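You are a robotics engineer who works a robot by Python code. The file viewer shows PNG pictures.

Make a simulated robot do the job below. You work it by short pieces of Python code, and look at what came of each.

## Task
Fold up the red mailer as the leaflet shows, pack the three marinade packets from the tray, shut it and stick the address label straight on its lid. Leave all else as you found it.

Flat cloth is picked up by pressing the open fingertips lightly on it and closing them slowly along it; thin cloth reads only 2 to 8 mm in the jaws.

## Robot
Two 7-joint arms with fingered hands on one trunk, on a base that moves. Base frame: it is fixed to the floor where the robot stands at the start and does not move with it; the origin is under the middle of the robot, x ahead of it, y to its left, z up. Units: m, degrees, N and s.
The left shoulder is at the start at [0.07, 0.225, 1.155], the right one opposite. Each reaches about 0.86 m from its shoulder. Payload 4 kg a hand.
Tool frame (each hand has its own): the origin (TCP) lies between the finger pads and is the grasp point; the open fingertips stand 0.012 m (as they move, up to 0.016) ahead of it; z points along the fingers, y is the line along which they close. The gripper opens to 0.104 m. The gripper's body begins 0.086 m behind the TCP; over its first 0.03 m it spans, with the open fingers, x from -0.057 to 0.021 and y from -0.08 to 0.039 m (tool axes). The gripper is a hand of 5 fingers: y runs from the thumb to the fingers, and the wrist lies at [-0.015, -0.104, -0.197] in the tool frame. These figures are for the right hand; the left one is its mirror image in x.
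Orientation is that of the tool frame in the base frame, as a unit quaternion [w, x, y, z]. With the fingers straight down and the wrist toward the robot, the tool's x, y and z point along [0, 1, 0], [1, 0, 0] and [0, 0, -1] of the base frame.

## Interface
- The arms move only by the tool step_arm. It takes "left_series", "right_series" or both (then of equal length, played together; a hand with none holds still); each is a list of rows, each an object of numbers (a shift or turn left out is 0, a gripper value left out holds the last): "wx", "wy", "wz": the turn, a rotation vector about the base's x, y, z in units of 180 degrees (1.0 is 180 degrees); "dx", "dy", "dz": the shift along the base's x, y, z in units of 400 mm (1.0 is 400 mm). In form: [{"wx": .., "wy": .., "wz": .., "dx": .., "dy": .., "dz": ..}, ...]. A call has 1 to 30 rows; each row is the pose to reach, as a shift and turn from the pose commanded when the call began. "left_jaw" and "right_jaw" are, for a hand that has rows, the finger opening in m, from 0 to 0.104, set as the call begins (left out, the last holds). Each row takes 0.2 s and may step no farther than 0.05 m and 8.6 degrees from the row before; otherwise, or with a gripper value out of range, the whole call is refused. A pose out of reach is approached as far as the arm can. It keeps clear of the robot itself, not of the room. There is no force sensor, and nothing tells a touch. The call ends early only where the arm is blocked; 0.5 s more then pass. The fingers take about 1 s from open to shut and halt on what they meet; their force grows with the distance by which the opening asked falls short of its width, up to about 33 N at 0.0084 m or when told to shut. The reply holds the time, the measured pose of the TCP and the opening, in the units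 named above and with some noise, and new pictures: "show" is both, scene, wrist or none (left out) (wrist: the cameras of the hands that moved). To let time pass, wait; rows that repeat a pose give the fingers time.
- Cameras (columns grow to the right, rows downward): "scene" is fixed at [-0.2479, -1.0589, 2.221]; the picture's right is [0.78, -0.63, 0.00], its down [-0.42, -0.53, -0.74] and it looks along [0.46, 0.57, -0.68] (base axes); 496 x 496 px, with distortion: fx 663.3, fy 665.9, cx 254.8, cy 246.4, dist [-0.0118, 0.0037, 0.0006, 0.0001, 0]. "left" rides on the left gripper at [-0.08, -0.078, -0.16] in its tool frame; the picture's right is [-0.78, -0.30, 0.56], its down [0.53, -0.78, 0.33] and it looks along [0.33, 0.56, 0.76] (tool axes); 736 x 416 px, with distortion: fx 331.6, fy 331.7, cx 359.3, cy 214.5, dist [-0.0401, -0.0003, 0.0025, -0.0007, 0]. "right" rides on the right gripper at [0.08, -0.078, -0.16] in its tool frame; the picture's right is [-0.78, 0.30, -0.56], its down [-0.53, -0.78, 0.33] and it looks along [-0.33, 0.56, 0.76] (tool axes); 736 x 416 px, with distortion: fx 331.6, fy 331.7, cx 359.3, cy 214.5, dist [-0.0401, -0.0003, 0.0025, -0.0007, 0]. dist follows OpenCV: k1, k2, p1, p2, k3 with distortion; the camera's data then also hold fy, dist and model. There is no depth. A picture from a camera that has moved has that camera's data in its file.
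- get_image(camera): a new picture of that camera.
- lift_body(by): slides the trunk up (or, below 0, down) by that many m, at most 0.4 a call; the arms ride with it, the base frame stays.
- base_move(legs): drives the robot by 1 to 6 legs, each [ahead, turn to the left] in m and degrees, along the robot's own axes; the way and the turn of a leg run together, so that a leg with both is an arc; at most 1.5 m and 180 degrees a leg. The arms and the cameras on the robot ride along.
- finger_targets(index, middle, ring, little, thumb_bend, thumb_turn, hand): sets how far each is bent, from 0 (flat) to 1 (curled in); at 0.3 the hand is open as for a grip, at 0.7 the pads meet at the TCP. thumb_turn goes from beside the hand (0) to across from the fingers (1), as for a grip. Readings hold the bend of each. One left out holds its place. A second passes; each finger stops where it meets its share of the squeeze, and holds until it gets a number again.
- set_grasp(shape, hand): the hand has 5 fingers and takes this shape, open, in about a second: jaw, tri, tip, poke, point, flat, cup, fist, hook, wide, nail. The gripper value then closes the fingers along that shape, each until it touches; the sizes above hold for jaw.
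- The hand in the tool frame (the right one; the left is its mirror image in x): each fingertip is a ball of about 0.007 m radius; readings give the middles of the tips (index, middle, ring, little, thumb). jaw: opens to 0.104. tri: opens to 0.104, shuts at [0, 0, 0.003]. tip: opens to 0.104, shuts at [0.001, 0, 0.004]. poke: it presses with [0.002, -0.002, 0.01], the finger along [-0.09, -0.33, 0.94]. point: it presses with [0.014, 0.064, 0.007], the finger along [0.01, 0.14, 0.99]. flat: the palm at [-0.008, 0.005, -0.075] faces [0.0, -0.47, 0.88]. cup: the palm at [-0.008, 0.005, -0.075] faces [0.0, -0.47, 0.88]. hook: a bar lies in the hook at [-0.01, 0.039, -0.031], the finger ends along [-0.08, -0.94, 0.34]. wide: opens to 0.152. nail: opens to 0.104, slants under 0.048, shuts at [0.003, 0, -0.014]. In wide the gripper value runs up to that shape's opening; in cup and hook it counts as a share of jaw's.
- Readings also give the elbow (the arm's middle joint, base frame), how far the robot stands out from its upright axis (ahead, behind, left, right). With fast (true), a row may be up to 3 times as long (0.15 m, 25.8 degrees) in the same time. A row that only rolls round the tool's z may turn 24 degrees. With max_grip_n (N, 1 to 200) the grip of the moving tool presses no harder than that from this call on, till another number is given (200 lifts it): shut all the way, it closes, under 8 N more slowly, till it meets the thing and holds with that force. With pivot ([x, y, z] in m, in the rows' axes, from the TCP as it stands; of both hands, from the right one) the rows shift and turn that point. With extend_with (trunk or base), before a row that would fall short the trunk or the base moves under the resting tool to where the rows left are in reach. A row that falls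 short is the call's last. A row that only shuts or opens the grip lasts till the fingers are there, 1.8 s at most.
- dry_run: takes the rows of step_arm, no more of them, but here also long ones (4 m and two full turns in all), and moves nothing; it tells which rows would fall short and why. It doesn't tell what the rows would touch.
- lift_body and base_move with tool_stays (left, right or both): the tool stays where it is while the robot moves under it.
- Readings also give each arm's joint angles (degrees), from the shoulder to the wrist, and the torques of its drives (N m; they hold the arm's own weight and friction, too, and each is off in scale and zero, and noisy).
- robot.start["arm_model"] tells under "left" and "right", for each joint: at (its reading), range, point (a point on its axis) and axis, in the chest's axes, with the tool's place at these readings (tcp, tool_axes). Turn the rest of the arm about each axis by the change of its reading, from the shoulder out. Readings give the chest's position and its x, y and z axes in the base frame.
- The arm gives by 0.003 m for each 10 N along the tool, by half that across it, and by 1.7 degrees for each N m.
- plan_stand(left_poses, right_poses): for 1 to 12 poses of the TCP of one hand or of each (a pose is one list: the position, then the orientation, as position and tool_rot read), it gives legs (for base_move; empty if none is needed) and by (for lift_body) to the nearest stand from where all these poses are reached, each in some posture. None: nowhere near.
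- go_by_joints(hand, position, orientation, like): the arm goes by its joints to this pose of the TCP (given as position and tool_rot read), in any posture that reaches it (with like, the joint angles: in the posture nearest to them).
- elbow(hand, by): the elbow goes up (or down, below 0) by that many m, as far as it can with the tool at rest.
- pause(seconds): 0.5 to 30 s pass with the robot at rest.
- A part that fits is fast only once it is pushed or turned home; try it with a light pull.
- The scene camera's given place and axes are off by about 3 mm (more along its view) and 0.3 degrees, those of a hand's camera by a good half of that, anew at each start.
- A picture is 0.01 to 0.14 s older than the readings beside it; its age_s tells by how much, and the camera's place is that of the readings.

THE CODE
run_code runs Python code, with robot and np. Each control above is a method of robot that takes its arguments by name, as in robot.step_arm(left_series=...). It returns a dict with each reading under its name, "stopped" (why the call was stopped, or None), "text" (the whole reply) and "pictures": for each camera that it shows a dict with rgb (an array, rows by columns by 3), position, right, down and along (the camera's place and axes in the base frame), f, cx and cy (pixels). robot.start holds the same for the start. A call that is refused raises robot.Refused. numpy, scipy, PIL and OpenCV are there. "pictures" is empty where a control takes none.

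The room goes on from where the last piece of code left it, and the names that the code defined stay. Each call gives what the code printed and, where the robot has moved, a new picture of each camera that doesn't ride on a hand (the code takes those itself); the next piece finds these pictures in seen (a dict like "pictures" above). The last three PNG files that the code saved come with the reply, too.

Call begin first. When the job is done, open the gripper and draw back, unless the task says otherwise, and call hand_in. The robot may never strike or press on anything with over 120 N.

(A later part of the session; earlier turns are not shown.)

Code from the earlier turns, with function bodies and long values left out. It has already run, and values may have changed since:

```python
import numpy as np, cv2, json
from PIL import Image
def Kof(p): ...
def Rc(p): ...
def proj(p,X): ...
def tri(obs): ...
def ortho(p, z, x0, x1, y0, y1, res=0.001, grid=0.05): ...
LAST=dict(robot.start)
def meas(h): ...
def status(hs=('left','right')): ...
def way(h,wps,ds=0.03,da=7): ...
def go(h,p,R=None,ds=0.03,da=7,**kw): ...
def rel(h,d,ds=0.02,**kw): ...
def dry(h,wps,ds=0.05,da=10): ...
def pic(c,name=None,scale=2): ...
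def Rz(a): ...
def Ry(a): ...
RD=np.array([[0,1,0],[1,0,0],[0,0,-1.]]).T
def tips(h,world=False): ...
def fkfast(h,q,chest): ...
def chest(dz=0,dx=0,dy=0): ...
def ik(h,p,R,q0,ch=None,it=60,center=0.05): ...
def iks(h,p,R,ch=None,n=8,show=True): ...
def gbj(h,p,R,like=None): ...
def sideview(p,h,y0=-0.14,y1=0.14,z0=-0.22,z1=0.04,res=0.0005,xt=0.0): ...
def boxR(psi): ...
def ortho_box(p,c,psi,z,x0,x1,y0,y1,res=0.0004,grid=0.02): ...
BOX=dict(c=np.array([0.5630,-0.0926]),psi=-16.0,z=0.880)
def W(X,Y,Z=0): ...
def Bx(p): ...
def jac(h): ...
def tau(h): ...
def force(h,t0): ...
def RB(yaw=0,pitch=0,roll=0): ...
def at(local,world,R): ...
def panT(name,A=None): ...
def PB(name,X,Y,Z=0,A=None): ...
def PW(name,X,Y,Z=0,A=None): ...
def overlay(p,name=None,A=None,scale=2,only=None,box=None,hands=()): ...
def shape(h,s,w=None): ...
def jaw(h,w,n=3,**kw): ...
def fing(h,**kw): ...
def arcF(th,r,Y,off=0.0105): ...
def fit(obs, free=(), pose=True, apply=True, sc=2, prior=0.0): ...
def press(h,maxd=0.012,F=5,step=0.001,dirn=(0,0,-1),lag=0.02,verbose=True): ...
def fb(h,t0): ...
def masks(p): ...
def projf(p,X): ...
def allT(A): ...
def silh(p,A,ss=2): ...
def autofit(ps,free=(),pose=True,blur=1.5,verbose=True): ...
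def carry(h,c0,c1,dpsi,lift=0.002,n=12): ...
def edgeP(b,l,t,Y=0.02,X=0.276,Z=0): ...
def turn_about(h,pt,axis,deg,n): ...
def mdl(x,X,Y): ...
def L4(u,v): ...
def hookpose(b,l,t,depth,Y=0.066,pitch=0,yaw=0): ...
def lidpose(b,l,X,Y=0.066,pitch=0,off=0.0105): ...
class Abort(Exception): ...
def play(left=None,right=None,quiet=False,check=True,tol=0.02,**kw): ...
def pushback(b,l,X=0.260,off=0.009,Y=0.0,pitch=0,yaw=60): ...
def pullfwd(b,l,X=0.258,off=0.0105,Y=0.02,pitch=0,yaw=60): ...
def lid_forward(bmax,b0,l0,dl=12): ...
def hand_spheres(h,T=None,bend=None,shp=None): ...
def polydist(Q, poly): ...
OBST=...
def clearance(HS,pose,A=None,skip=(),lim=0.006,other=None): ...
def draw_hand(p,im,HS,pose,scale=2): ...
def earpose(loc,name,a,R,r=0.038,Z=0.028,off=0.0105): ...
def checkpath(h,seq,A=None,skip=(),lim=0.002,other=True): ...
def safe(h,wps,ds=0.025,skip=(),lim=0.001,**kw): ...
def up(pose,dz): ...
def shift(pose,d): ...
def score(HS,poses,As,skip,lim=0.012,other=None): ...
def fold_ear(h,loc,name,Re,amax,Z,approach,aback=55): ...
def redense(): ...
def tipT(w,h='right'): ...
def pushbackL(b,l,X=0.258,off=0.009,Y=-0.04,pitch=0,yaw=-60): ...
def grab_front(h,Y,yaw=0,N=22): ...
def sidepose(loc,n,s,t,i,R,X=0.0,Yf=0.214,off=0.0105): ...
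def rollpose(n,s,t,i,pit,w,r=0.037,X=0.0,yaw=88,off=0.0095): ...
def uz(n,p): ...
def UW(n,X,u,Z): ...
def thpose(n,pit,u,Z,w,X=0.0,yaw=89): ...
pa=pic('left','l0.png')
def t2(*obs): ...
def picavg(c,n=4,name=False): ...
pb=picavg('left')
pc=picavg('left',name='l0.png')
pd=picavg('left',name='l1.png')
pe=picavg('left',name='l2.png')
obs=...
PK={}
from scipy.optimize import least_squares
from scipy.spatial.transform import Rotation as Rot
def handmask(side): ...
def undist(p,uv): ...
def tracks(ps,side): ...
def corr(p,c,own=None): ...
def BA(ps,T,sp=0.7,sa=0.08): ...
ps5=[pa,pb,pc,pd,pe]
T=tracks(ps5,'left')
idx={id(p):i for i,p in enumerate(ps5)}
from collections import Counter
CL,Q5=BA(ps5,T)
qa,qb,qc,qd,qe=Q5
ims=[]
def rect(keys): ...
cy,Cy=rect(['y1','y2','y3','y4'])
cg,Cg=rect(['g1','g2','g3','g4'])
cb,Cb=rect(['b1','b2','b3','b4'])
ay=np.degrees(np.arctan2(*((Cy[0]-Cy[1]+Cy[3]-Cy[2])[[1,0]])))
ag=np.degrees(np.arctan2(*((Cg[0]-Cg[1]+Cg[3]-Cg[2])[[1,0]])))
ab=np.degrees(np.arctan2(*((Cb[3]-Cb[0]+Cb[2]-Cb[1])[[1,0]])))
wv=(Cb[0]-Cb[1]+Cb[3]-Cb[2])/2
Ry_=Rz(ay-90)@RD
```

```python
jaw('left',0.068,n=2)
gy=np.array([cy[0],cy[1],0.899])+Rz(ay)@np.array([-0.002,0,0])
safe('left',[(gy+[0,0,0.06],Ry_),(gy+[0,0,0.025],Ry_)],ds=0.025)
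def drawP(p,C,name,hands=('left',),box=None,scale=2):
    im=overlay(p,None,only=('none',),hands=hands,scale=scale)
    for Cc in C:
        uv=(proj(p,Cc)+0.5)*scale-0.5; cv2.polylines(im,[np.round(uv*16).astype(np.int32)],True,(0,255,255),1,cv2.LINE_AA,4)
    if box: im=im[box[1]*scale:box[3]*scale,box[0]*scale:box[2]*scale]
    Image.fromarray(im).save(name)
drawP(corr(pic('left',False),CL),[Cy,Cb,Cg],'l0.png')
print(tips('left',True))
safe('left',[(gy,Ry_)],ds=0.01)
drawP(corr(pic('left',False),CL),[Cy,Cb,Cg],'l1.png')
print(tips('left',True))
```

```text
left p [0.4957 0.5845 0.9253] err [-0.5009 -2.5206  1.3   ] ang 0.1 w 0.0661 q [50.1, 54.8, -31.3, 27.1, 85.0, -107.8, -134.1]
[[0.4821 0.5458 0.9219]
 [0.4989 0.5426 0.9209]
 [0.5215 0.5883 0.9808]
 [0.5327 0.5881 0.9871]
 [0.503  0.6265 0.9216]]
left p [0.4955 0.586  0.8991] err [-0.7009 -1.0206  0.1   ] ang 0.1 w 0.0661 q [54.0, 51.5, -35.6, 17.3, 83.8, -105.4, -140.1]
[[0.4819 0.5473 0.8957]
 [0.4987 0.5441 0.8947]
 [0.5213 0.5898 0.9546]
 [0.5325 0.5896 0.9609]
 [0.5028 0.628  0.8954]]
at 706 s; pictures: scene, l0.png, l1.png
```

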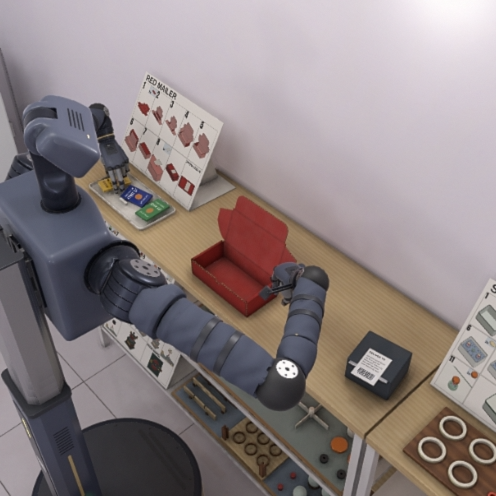

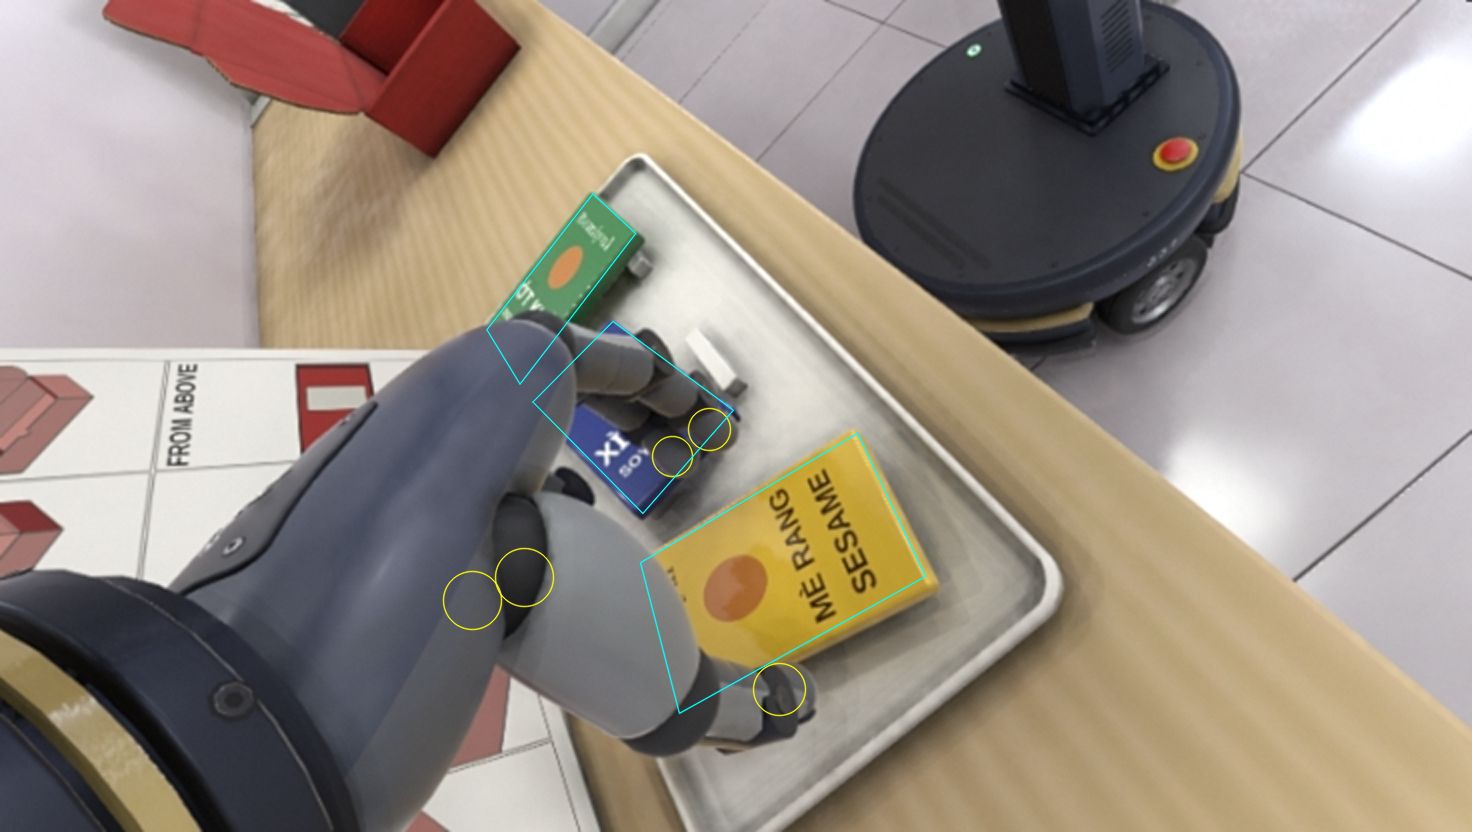

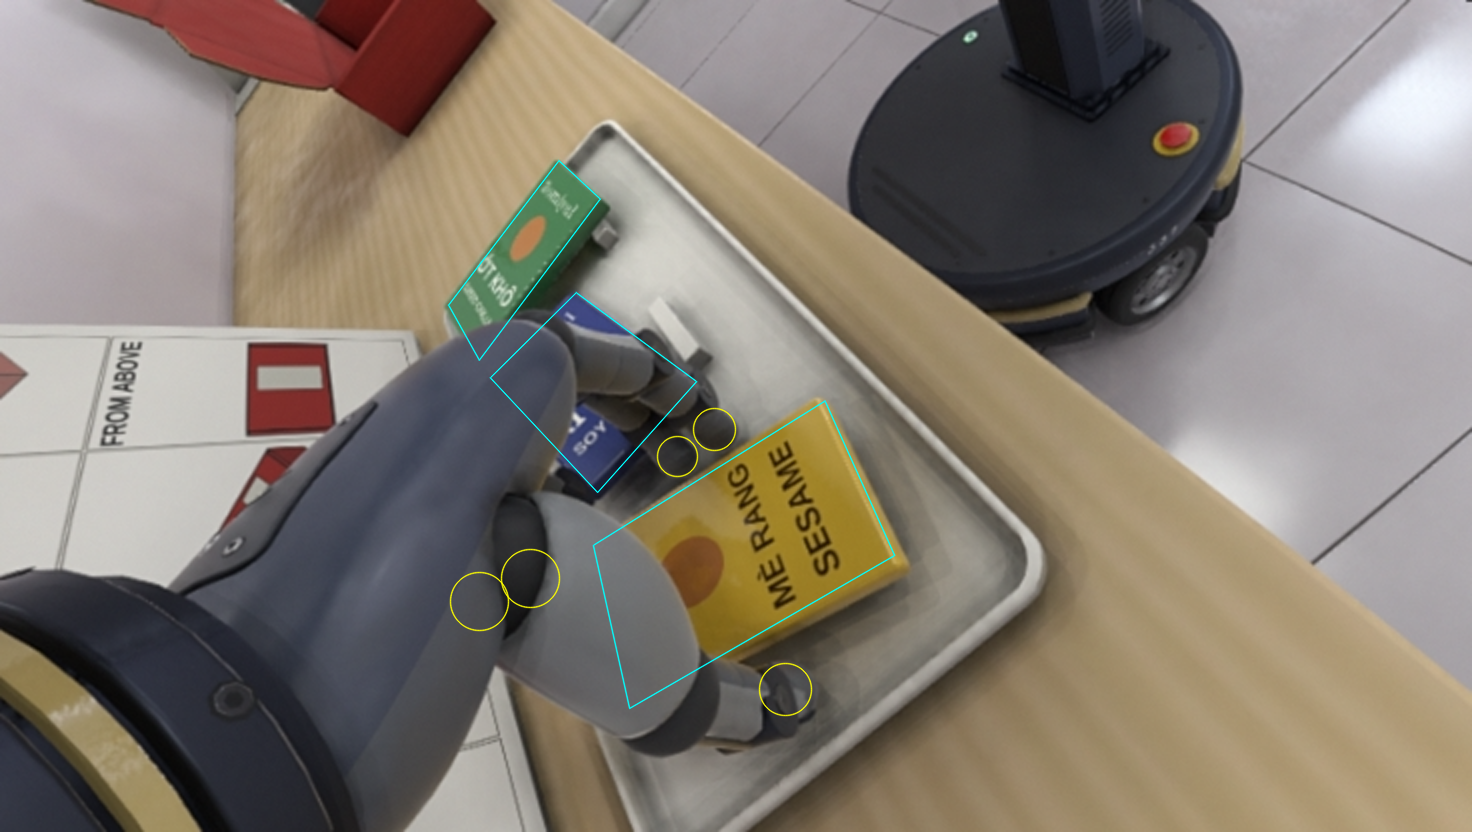

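```python
jaw('left',0.0,n=3,max_grip_n=12); status(['left'])
rel('left',[0,0,0.016],ds=0.008)
rel('left',[0,-0.01,0.05],ds=0.02)
pl=corr(pic('left',False),CL); drawP(pl,[Cb,Cg],'l1.png')
print(tips('left'))
```

```text
left p [0.495  0.5862 0.8994] err [-1.2009 -0.8206  0.4   ] ang 0.1 w 0.0493 q [54.0, 51.5, -35.5, 17.4, 83.8, -105.4, -140.1]
left p [0.495  0.5864 0.9141] err [-1.2009 -0.6206 -0.9   ] ang 0.0 w 0.0492 q [51.9, 53.8, -34.0, 23.3, 85.2, -106.8, -136.4]
left p [0.494  0.5775 0.9653] err [-2.2009  0.4794  0.3   ] ang 0.1 w 0.0492 q [46.4, 60.0, -29.0, 40.4, 90.6, -110.5, -124.7]
[[-0.0086  0.0318  0.0045]
 [ 0.0092  0.0323  0.0041]
 [ 0.0255 -0.0051 -0.0653]
 [ 0.037  -0.0049 -0.0704]
 [ 0.0002 -0.0341  0.0028]]
at 709 s; pictures: scene, l1.png
```

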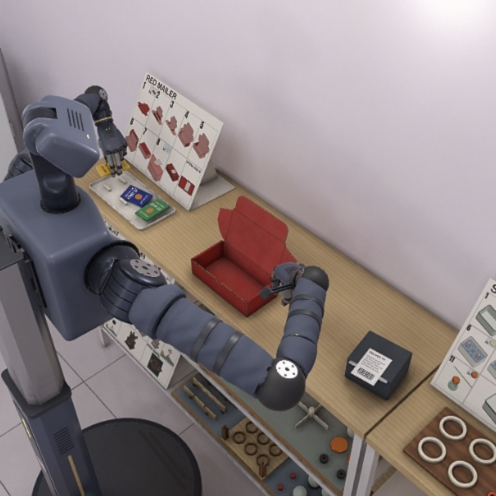

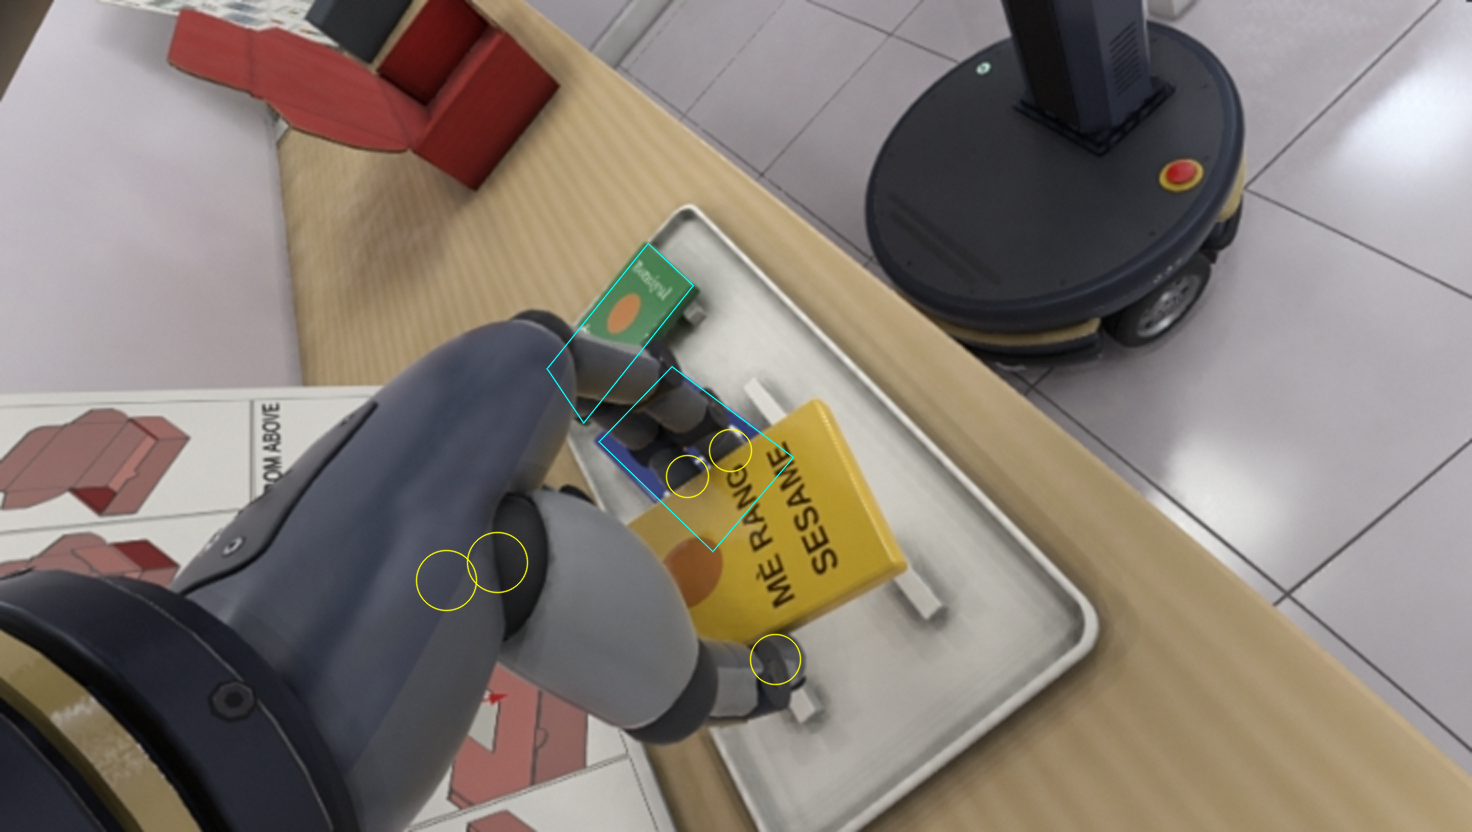

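```python
Rp=RB(-90,0)
safe('left',[(np.array([0.49,0.35,0.985]),Rp),(W(-0.015,0.15,0.10),Rp),(W(-0.002,0.005,0.09),Rp)],ds=0.03)
pl=corr(picavg('left',3),CL); pr=picavg('right',3)
c0=BOX['c'].copy(); autofit([pl],['lid']); print(BOX['c']-c0)
overlay(pl,'l.png',hands=('left',)); overlay(pr,'r.png',hands=('left',));
print(checkpath('left',[(W(0.001,0.005,z),RB(-90,0)) for z in (0.06,0.04,0.013)],lim=0.01,skip=(('*','base'),('*','table'))))
```

```text
left p [ 0.5255 -0.0082  0.9735] err [-3.7243  1.2564  1.    ] ang 0.4 w 0.0494 q [42.6, 20.9, -49.1, 101.1, 65.5, -79.1, -28.2]
c [ 0.5301 -0.0126] psi 4.4 {'lid': -22.5} rms 0.190
[-0.0016  0.0016]
{('little_p', 'B'): (5.9, 2), ('little_m', 'B'): (7.0, 2), ('little_p', 'lid'): (5.9, 2), ('little_m', 'lid'): (7.8, 2)}
at 714 s; pictures: scene, l.png, r.png
```

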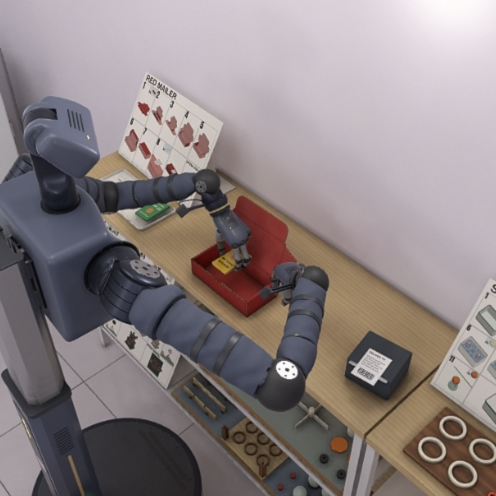

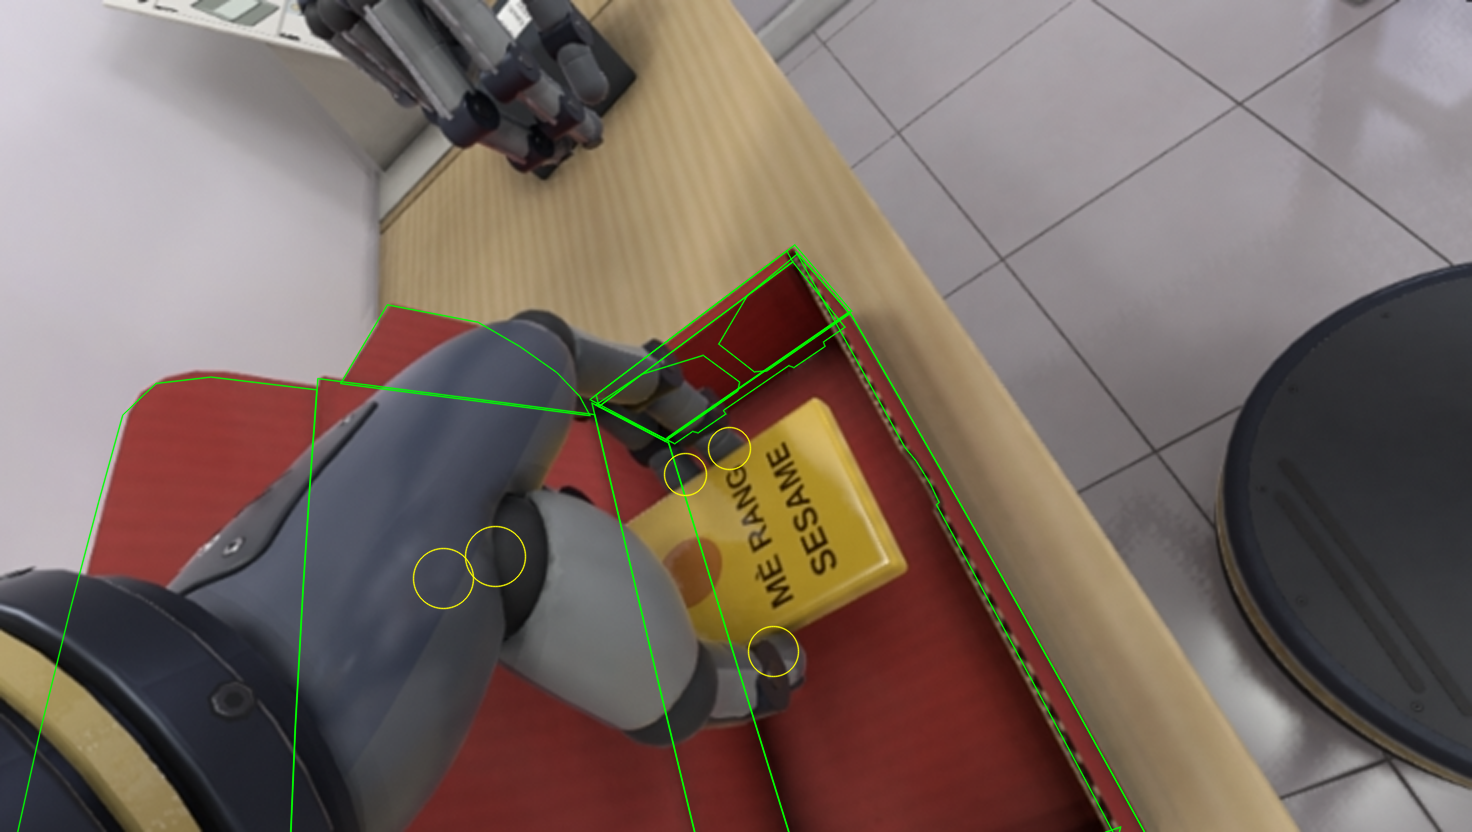

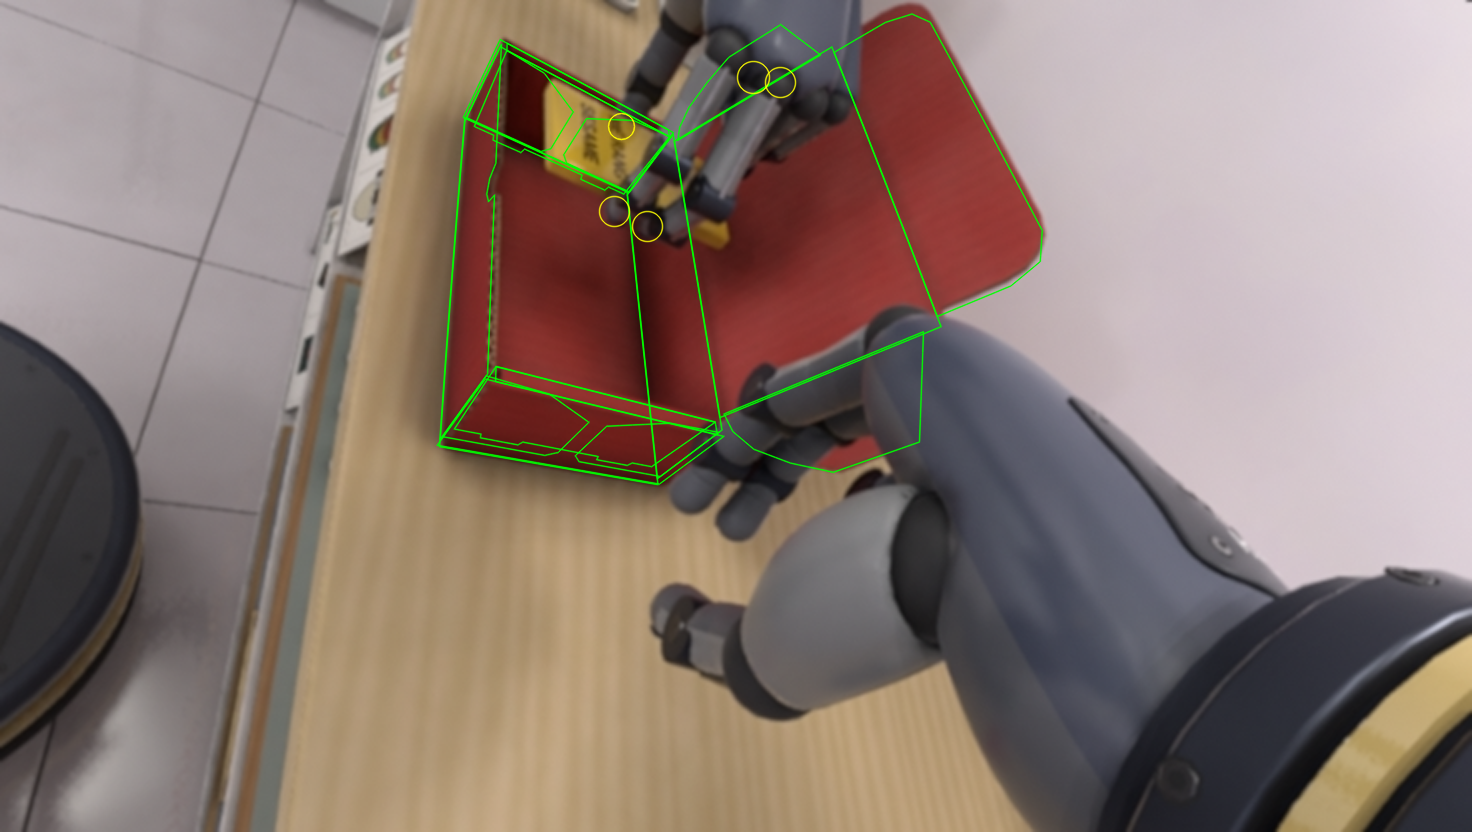

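```python
Rp=RB(-90,0)
go('left',W(0.003,0.005,0.075),Rp,quiet=True)
go('left',W(0.003,0.005,0.03),Rp,ds=0.015)
print(Bx(meas('left')[0]))
go('left',W(0.003,0.005,0.013),Rp,ds=0.006)
print(Bx(meas('left')[0]))
jaw('left',0.066,n=2)
go('left',W(0.0,0.005,0.10),Rp,ds=0.025)
pl=corr(pic('left',False),CL); overlay(pl,'l.png',hands=('left',));
```

```text
left p [ 0.5316 -0.0093  0.913 ] err [-1.1088 -1.8659  0.5   ] ang 0.2 w 0.0494 q [38.8, 20.1, -51.4, 94.6, 63.2, -73.0, -34.9]
[0.0018 0.0032 0.0305]
left p [ 0.5332 -0.0086  0.8959] err [ 0.4912 -1.1659  0.4   ] ang 0.2 w 0.0494 q [37.4, 20.1, -51.9, 92.8, 62.7, -70.9, -36.9]
[0.0034 0.0038 0.0134]
left p [ 0.5294 -0.0087  0.9846] err [-0.3175 -1.0383  2.1   ] ang 0.3 w 0.0657 q [44.1, 20.6, -48.9, 101.0, 66.2, -80.2, -27.9]
at 720 s; pictures: scene, l.png
```

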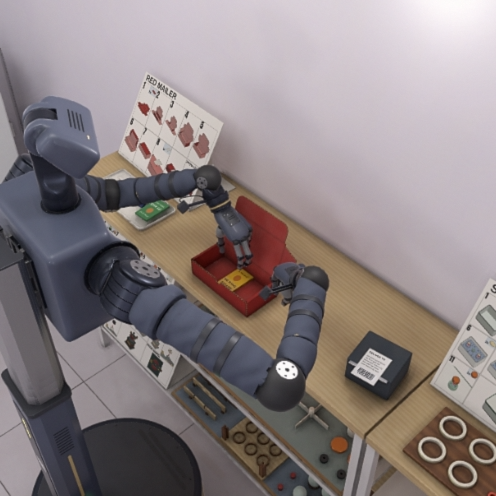

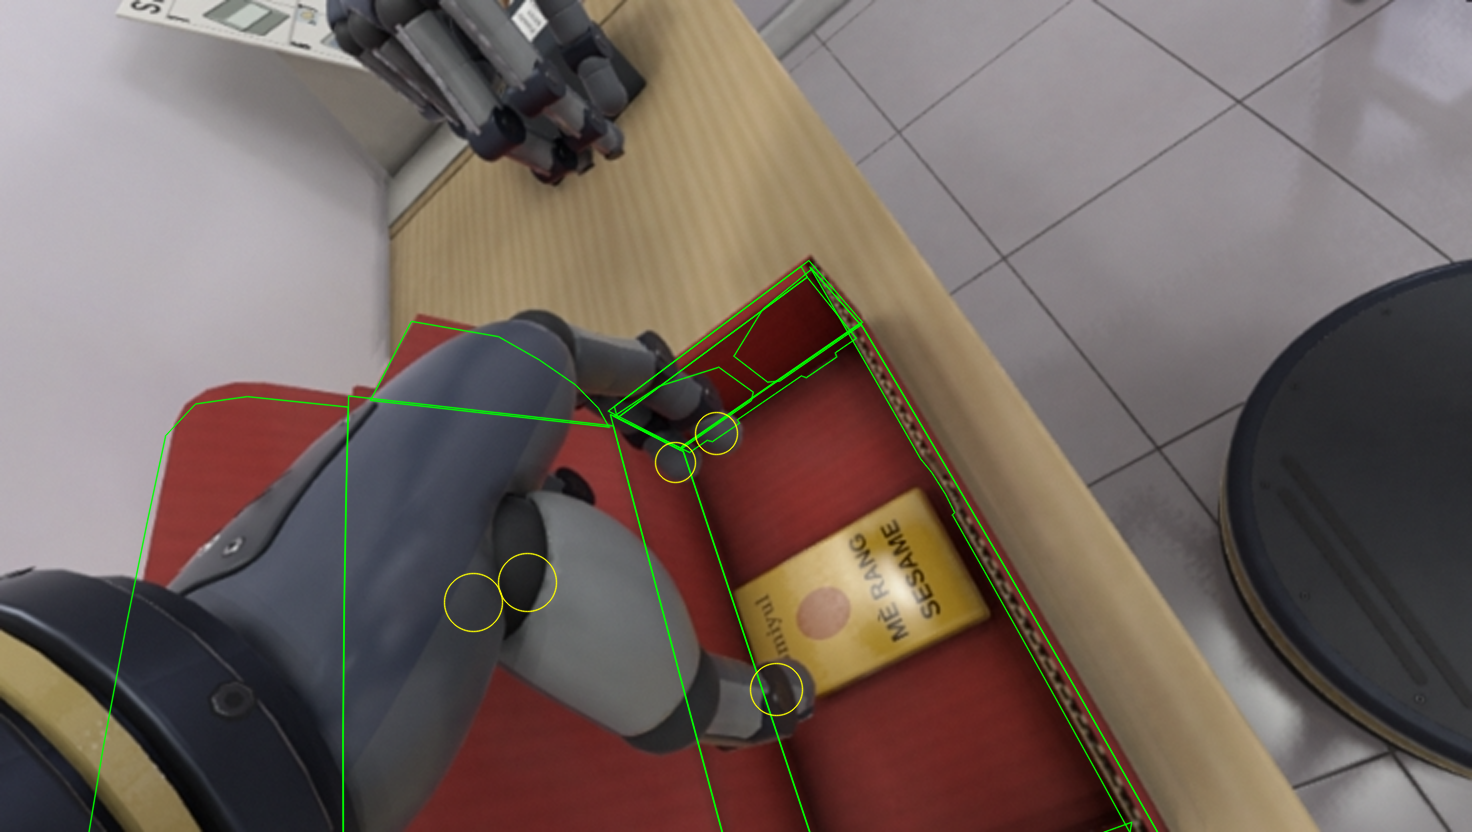

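```python
yb=17.0
Rb=Rz(yb)@Ry(-6)@RD
ex=Rz(yb)@np.array([0,1.,0]); ey=Rz(yb)@np.array([1.,0,0])
low=(Cb[1]+Cb[2])/2; high=(Cb[0]+Cb[3])/2
mid=(low+high)/2+ey*0.001-ex*0.009
tb=np.array([mid[0],mid[1],0.8905+0.040*np.sin(np.radians(6))])   # middle between the tips
gb=at(np.array([0,0,0.0033]),tb,Rb)
print(gb[0])
safe('left',[(W(-0.015,0.15,0.11),RB(-80,0)),(np.array([0.50,0.33,0.99]),Rz(-40)@RD),(gb[0]+[0,0,0.075],Rb),(gb[0]+[0,0,0.022],Rb)],ds=0.03)
pl=corr(picavg('left',3),CL); drawP(pl,[Cb,Cg],'l0.png'); print(tips('left',True),LAST['left_elbow'])
```

```text
[0.5212 0.475  0.898 ]
left p [0.5202 0.4744 0.9213] err [-1.0078 -0.6348  1.3369] ang 0.1 w 0.0657 q [-19.1, 56.9, 8.9, 110.7, 31.6, -53.4, 37.9]
[[0.5617 0.4777 0.9214]
 [0.5558 0.4944 0.9217]
 [0.5009 0.4941 0.9756]
 [0.4963 0.5049 0.9821]
 [0.4818 0.4629 0.9144]] [0.0901, 0.5024, 1.1195]
at 725 s; pictures: scene, l0.png
```

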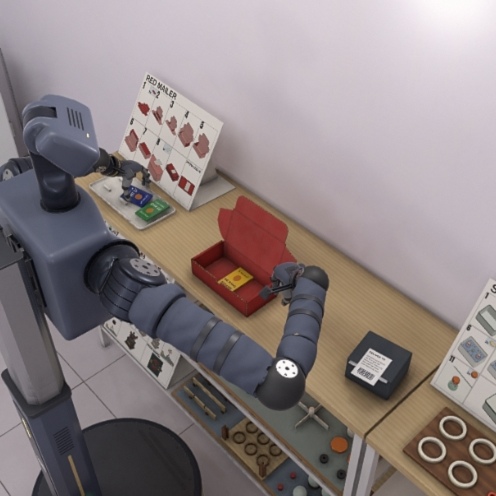

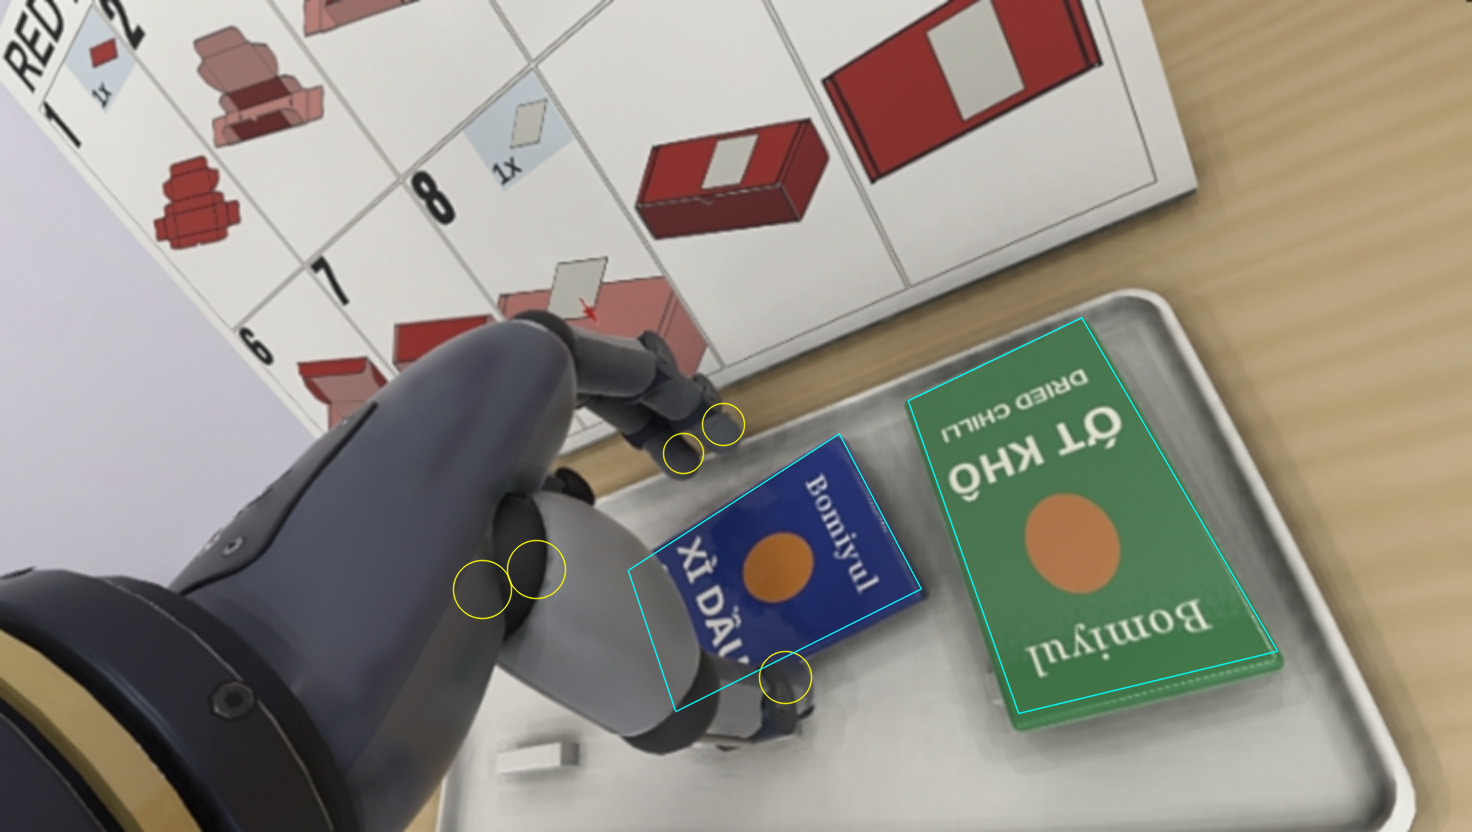

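```python
g2=gb[0]-ey*0.0005
go('left',g2+[0,0,0.004],Rb,ds=0.008)
go('left',g2+[0,0,-0.0005],Rb,ds=0.003)
print(tips('left',True)[[0,1,4]])
drawP(corr(pic('left',False),CL),[Cb,Cg],'l0.png')
jaw('left',0.0,n=3,max_grip_n=12); status(['left']); print(tips('left',True)[[0,1,4]])
drawP(corr(pic('left',False),CL),[Cb,Cg],'l1.png')
```

```text
left p [0.522  0.4759 0.9012] err [ 1.2704  1.0114 -0.7631] ang 0.2 w 0.0657 q [-17.8, 55.2, 6.6, 108.4, 29.8, -51.5, 37.4]
left p [0.5206 0.4748 0.9007] err [-0.1296 -0.0886  3.2369] ang 0.2 w 0.0656 q [-18.0, 54.9, 6.5, 108.3, 29.4, -51.2, 37.4]
[[0.5621 0.4782 0.9008]
 [0.5562 0.4949 0.9011]
 [0.4822 0.4633 0.8938]]
left p [0.5203 0.4748 0.9005] err [-0.4296 -0.0886  3.0369] ang 0.2 w 0.0501 q [-18.0, 54.9, 6.4, 108.3, 29.5, -51.3, 37.4]
[[0.553  0.4755 0.8994]
 [0.5492 0.4926 0.9002]
 [0.4866 0.465  0.8931]]
at 728 s; pictures: scene, l0.png, l1.png
```

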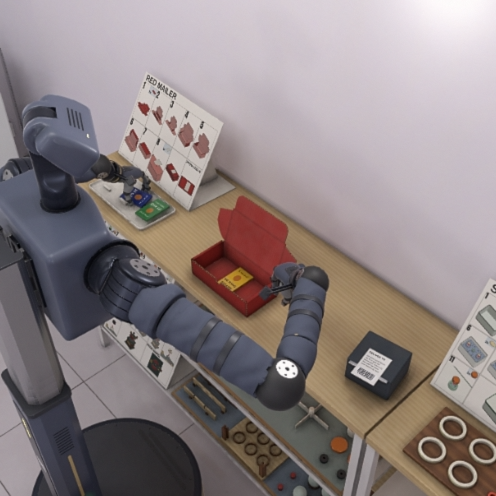

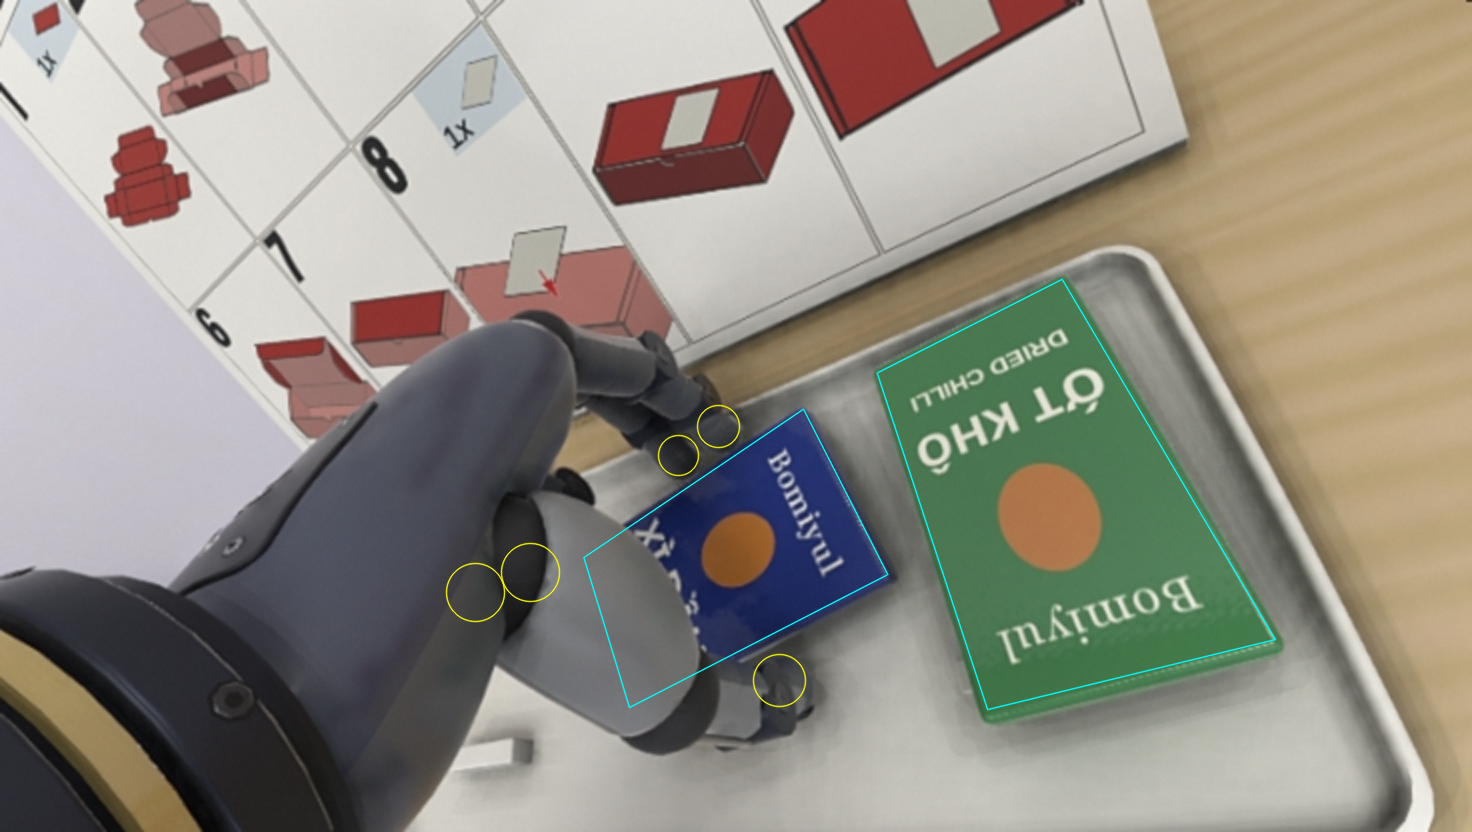

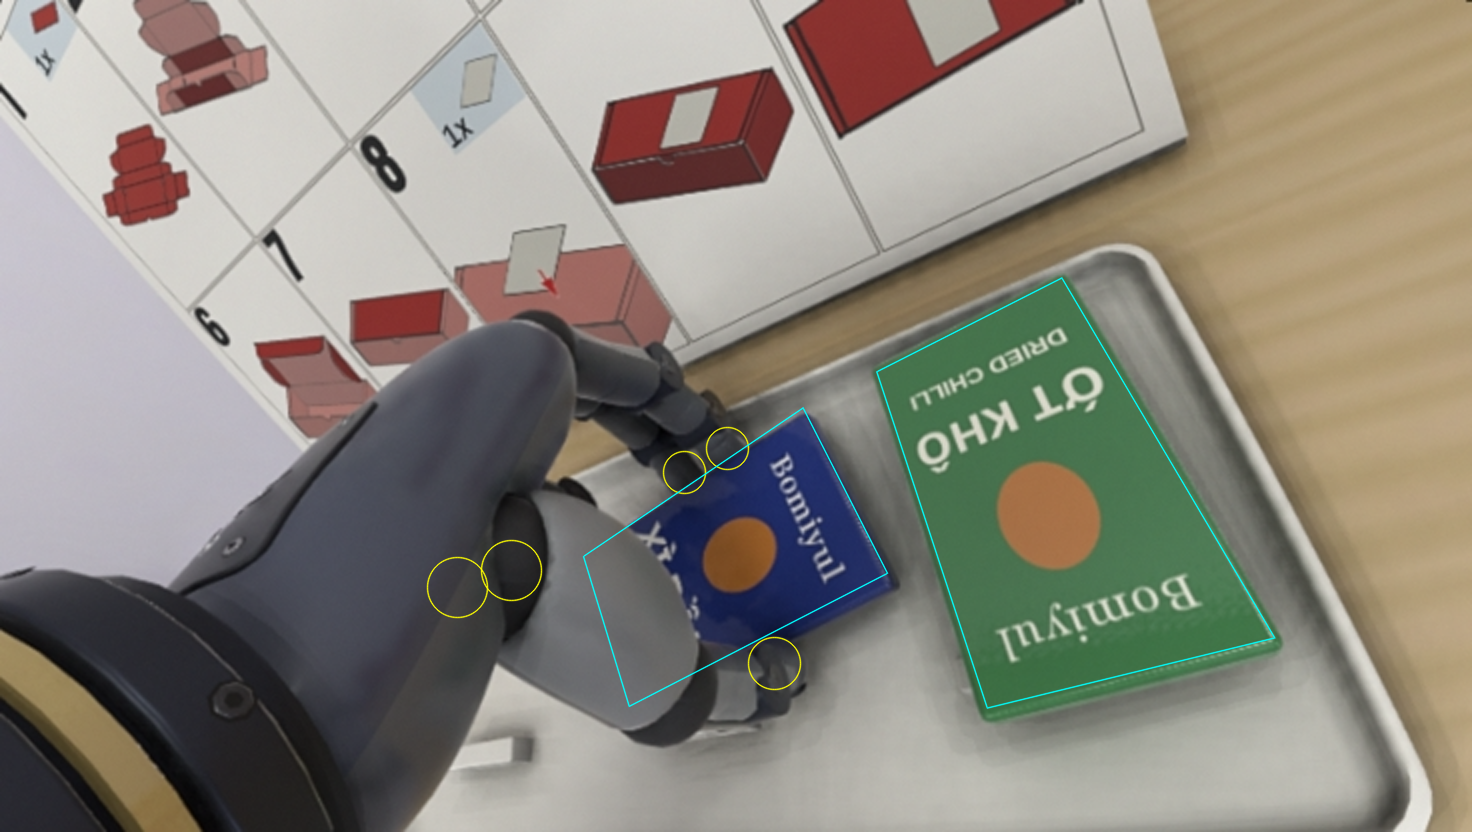

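```python
rel('left',[0,0,0.012],ds=0.004)
drawP(corr(pic('left',False),CL),[Cb,Cg],'l0.png')
rel('left',[0,0,0.02],ds=0.01)
robot.pause(seconds=1)
drawP(corr(pic('left',False),CL),[Cb,Cg],'l1.png'); status(['left'])
```

```text
left p [0.5191 0.4747 0.9086] err [-1.6296 -0.1886 -0.8631] ang 0.2 w 0.0495 q [-18.8, 55.7, 7.9, 109.7, 30.3, -52.3, 37.6]
left p [0.5196 0.4736 0.9285] err [-1.1296 -1.2886 -0.9631] ang 0.2 w 0.0495 q [-19.2, 57.2, 9.7, 111.7, 32.0, -54.5, 38.0]
left p [0.5196 0.4736 0.9285] err [-1.1296 -1.2886 -0.9631] ang 0.2 w 0.0495 q [-19.2, 57.2, 9.7, 111.7, 32.0, -54.5, 38.0]
at 730 s; pictures: scene, l0.png, l1.png
```

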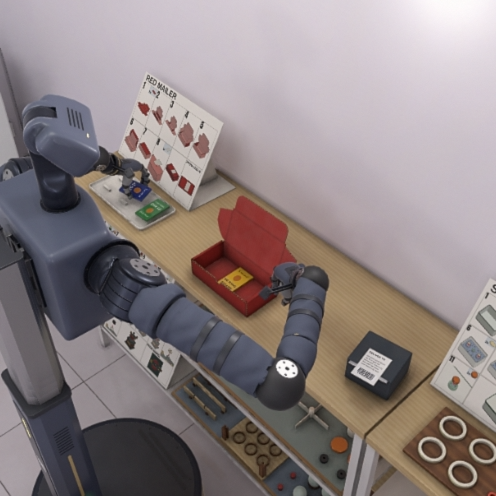

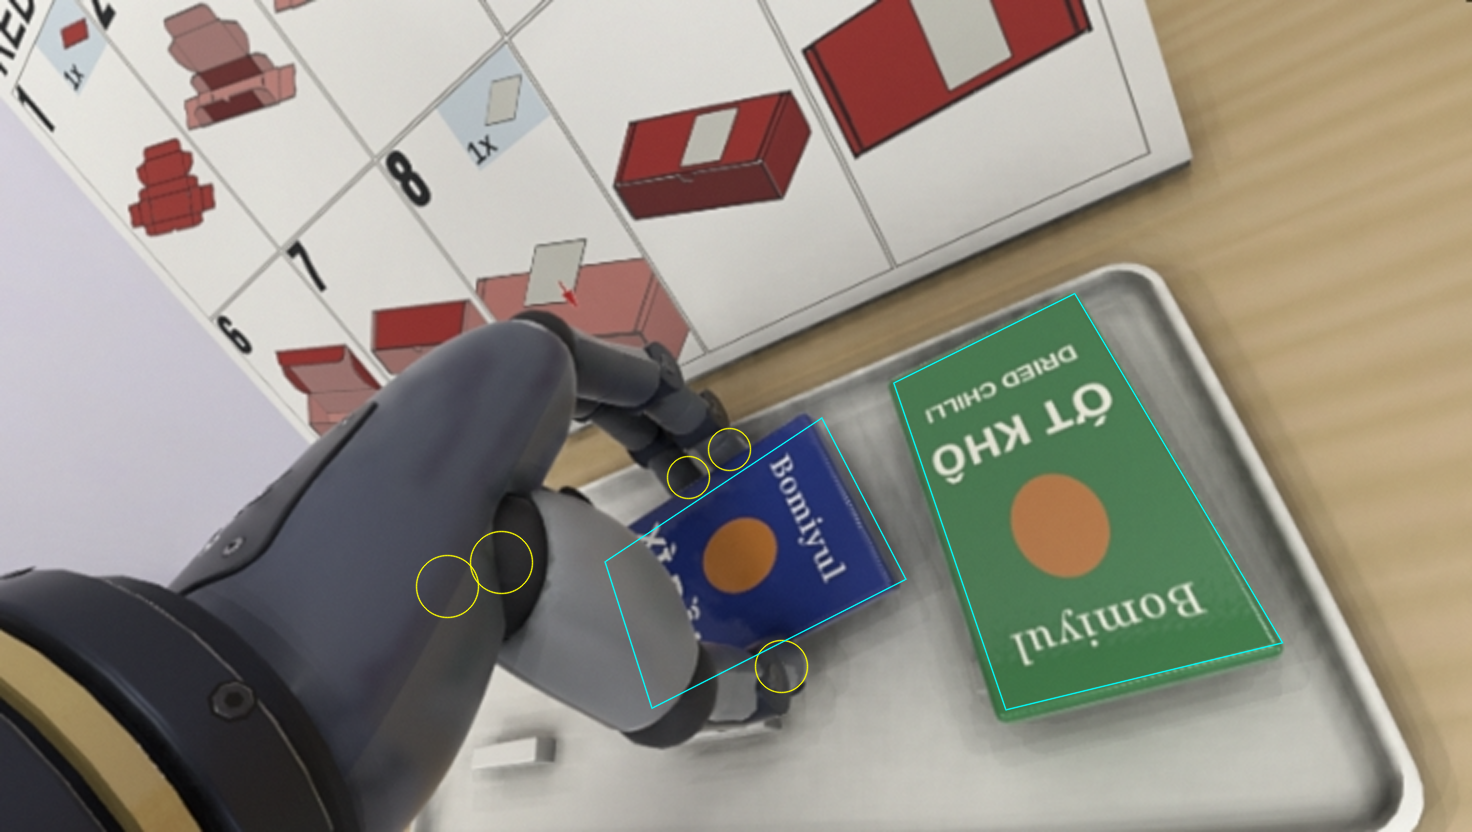

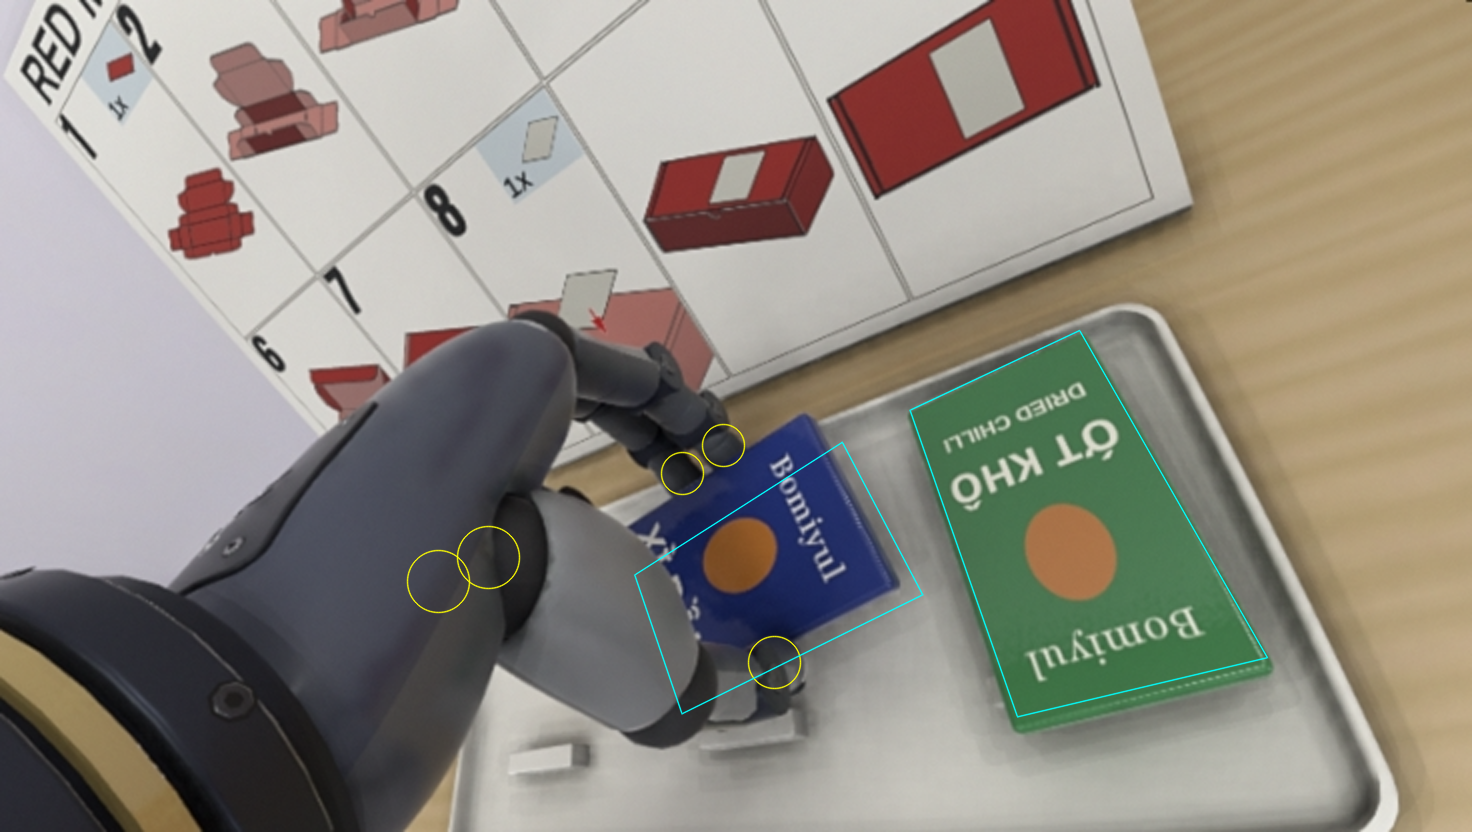

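```python
Rp=RB(-90,-6)
safe('left',[(np.array([0.51,0.46,0.975]),None),(np.array([0.50,0.33,0.99]),Rz(-40)@RD),(W(-0.015,0.15,0.11),RB(-80,-3)),(W(-0.005,0.004,0.09),Rp)],ds=0.025)
pl=corr(pic('left',False),CL); overlay(pl,'l.png',hands=('left',));
print(checkpath('left',[(W(-0.004,0.004,z),Rp) for z in (0.06,0.04,0.025)],lim=0.01,skip=(('*','base'),('*','table'))))
```

```text
left p [ 0.5192 -0.0103  0.973 ] err [-5.6078 -1.2618  0.5   ] ang 0.1 w 0.0 q [45.9, 19.1, -53.1, 100.6, 62.9, -83.2, -24.5]
{}
at 736 s; pictures: scene, l.png
```

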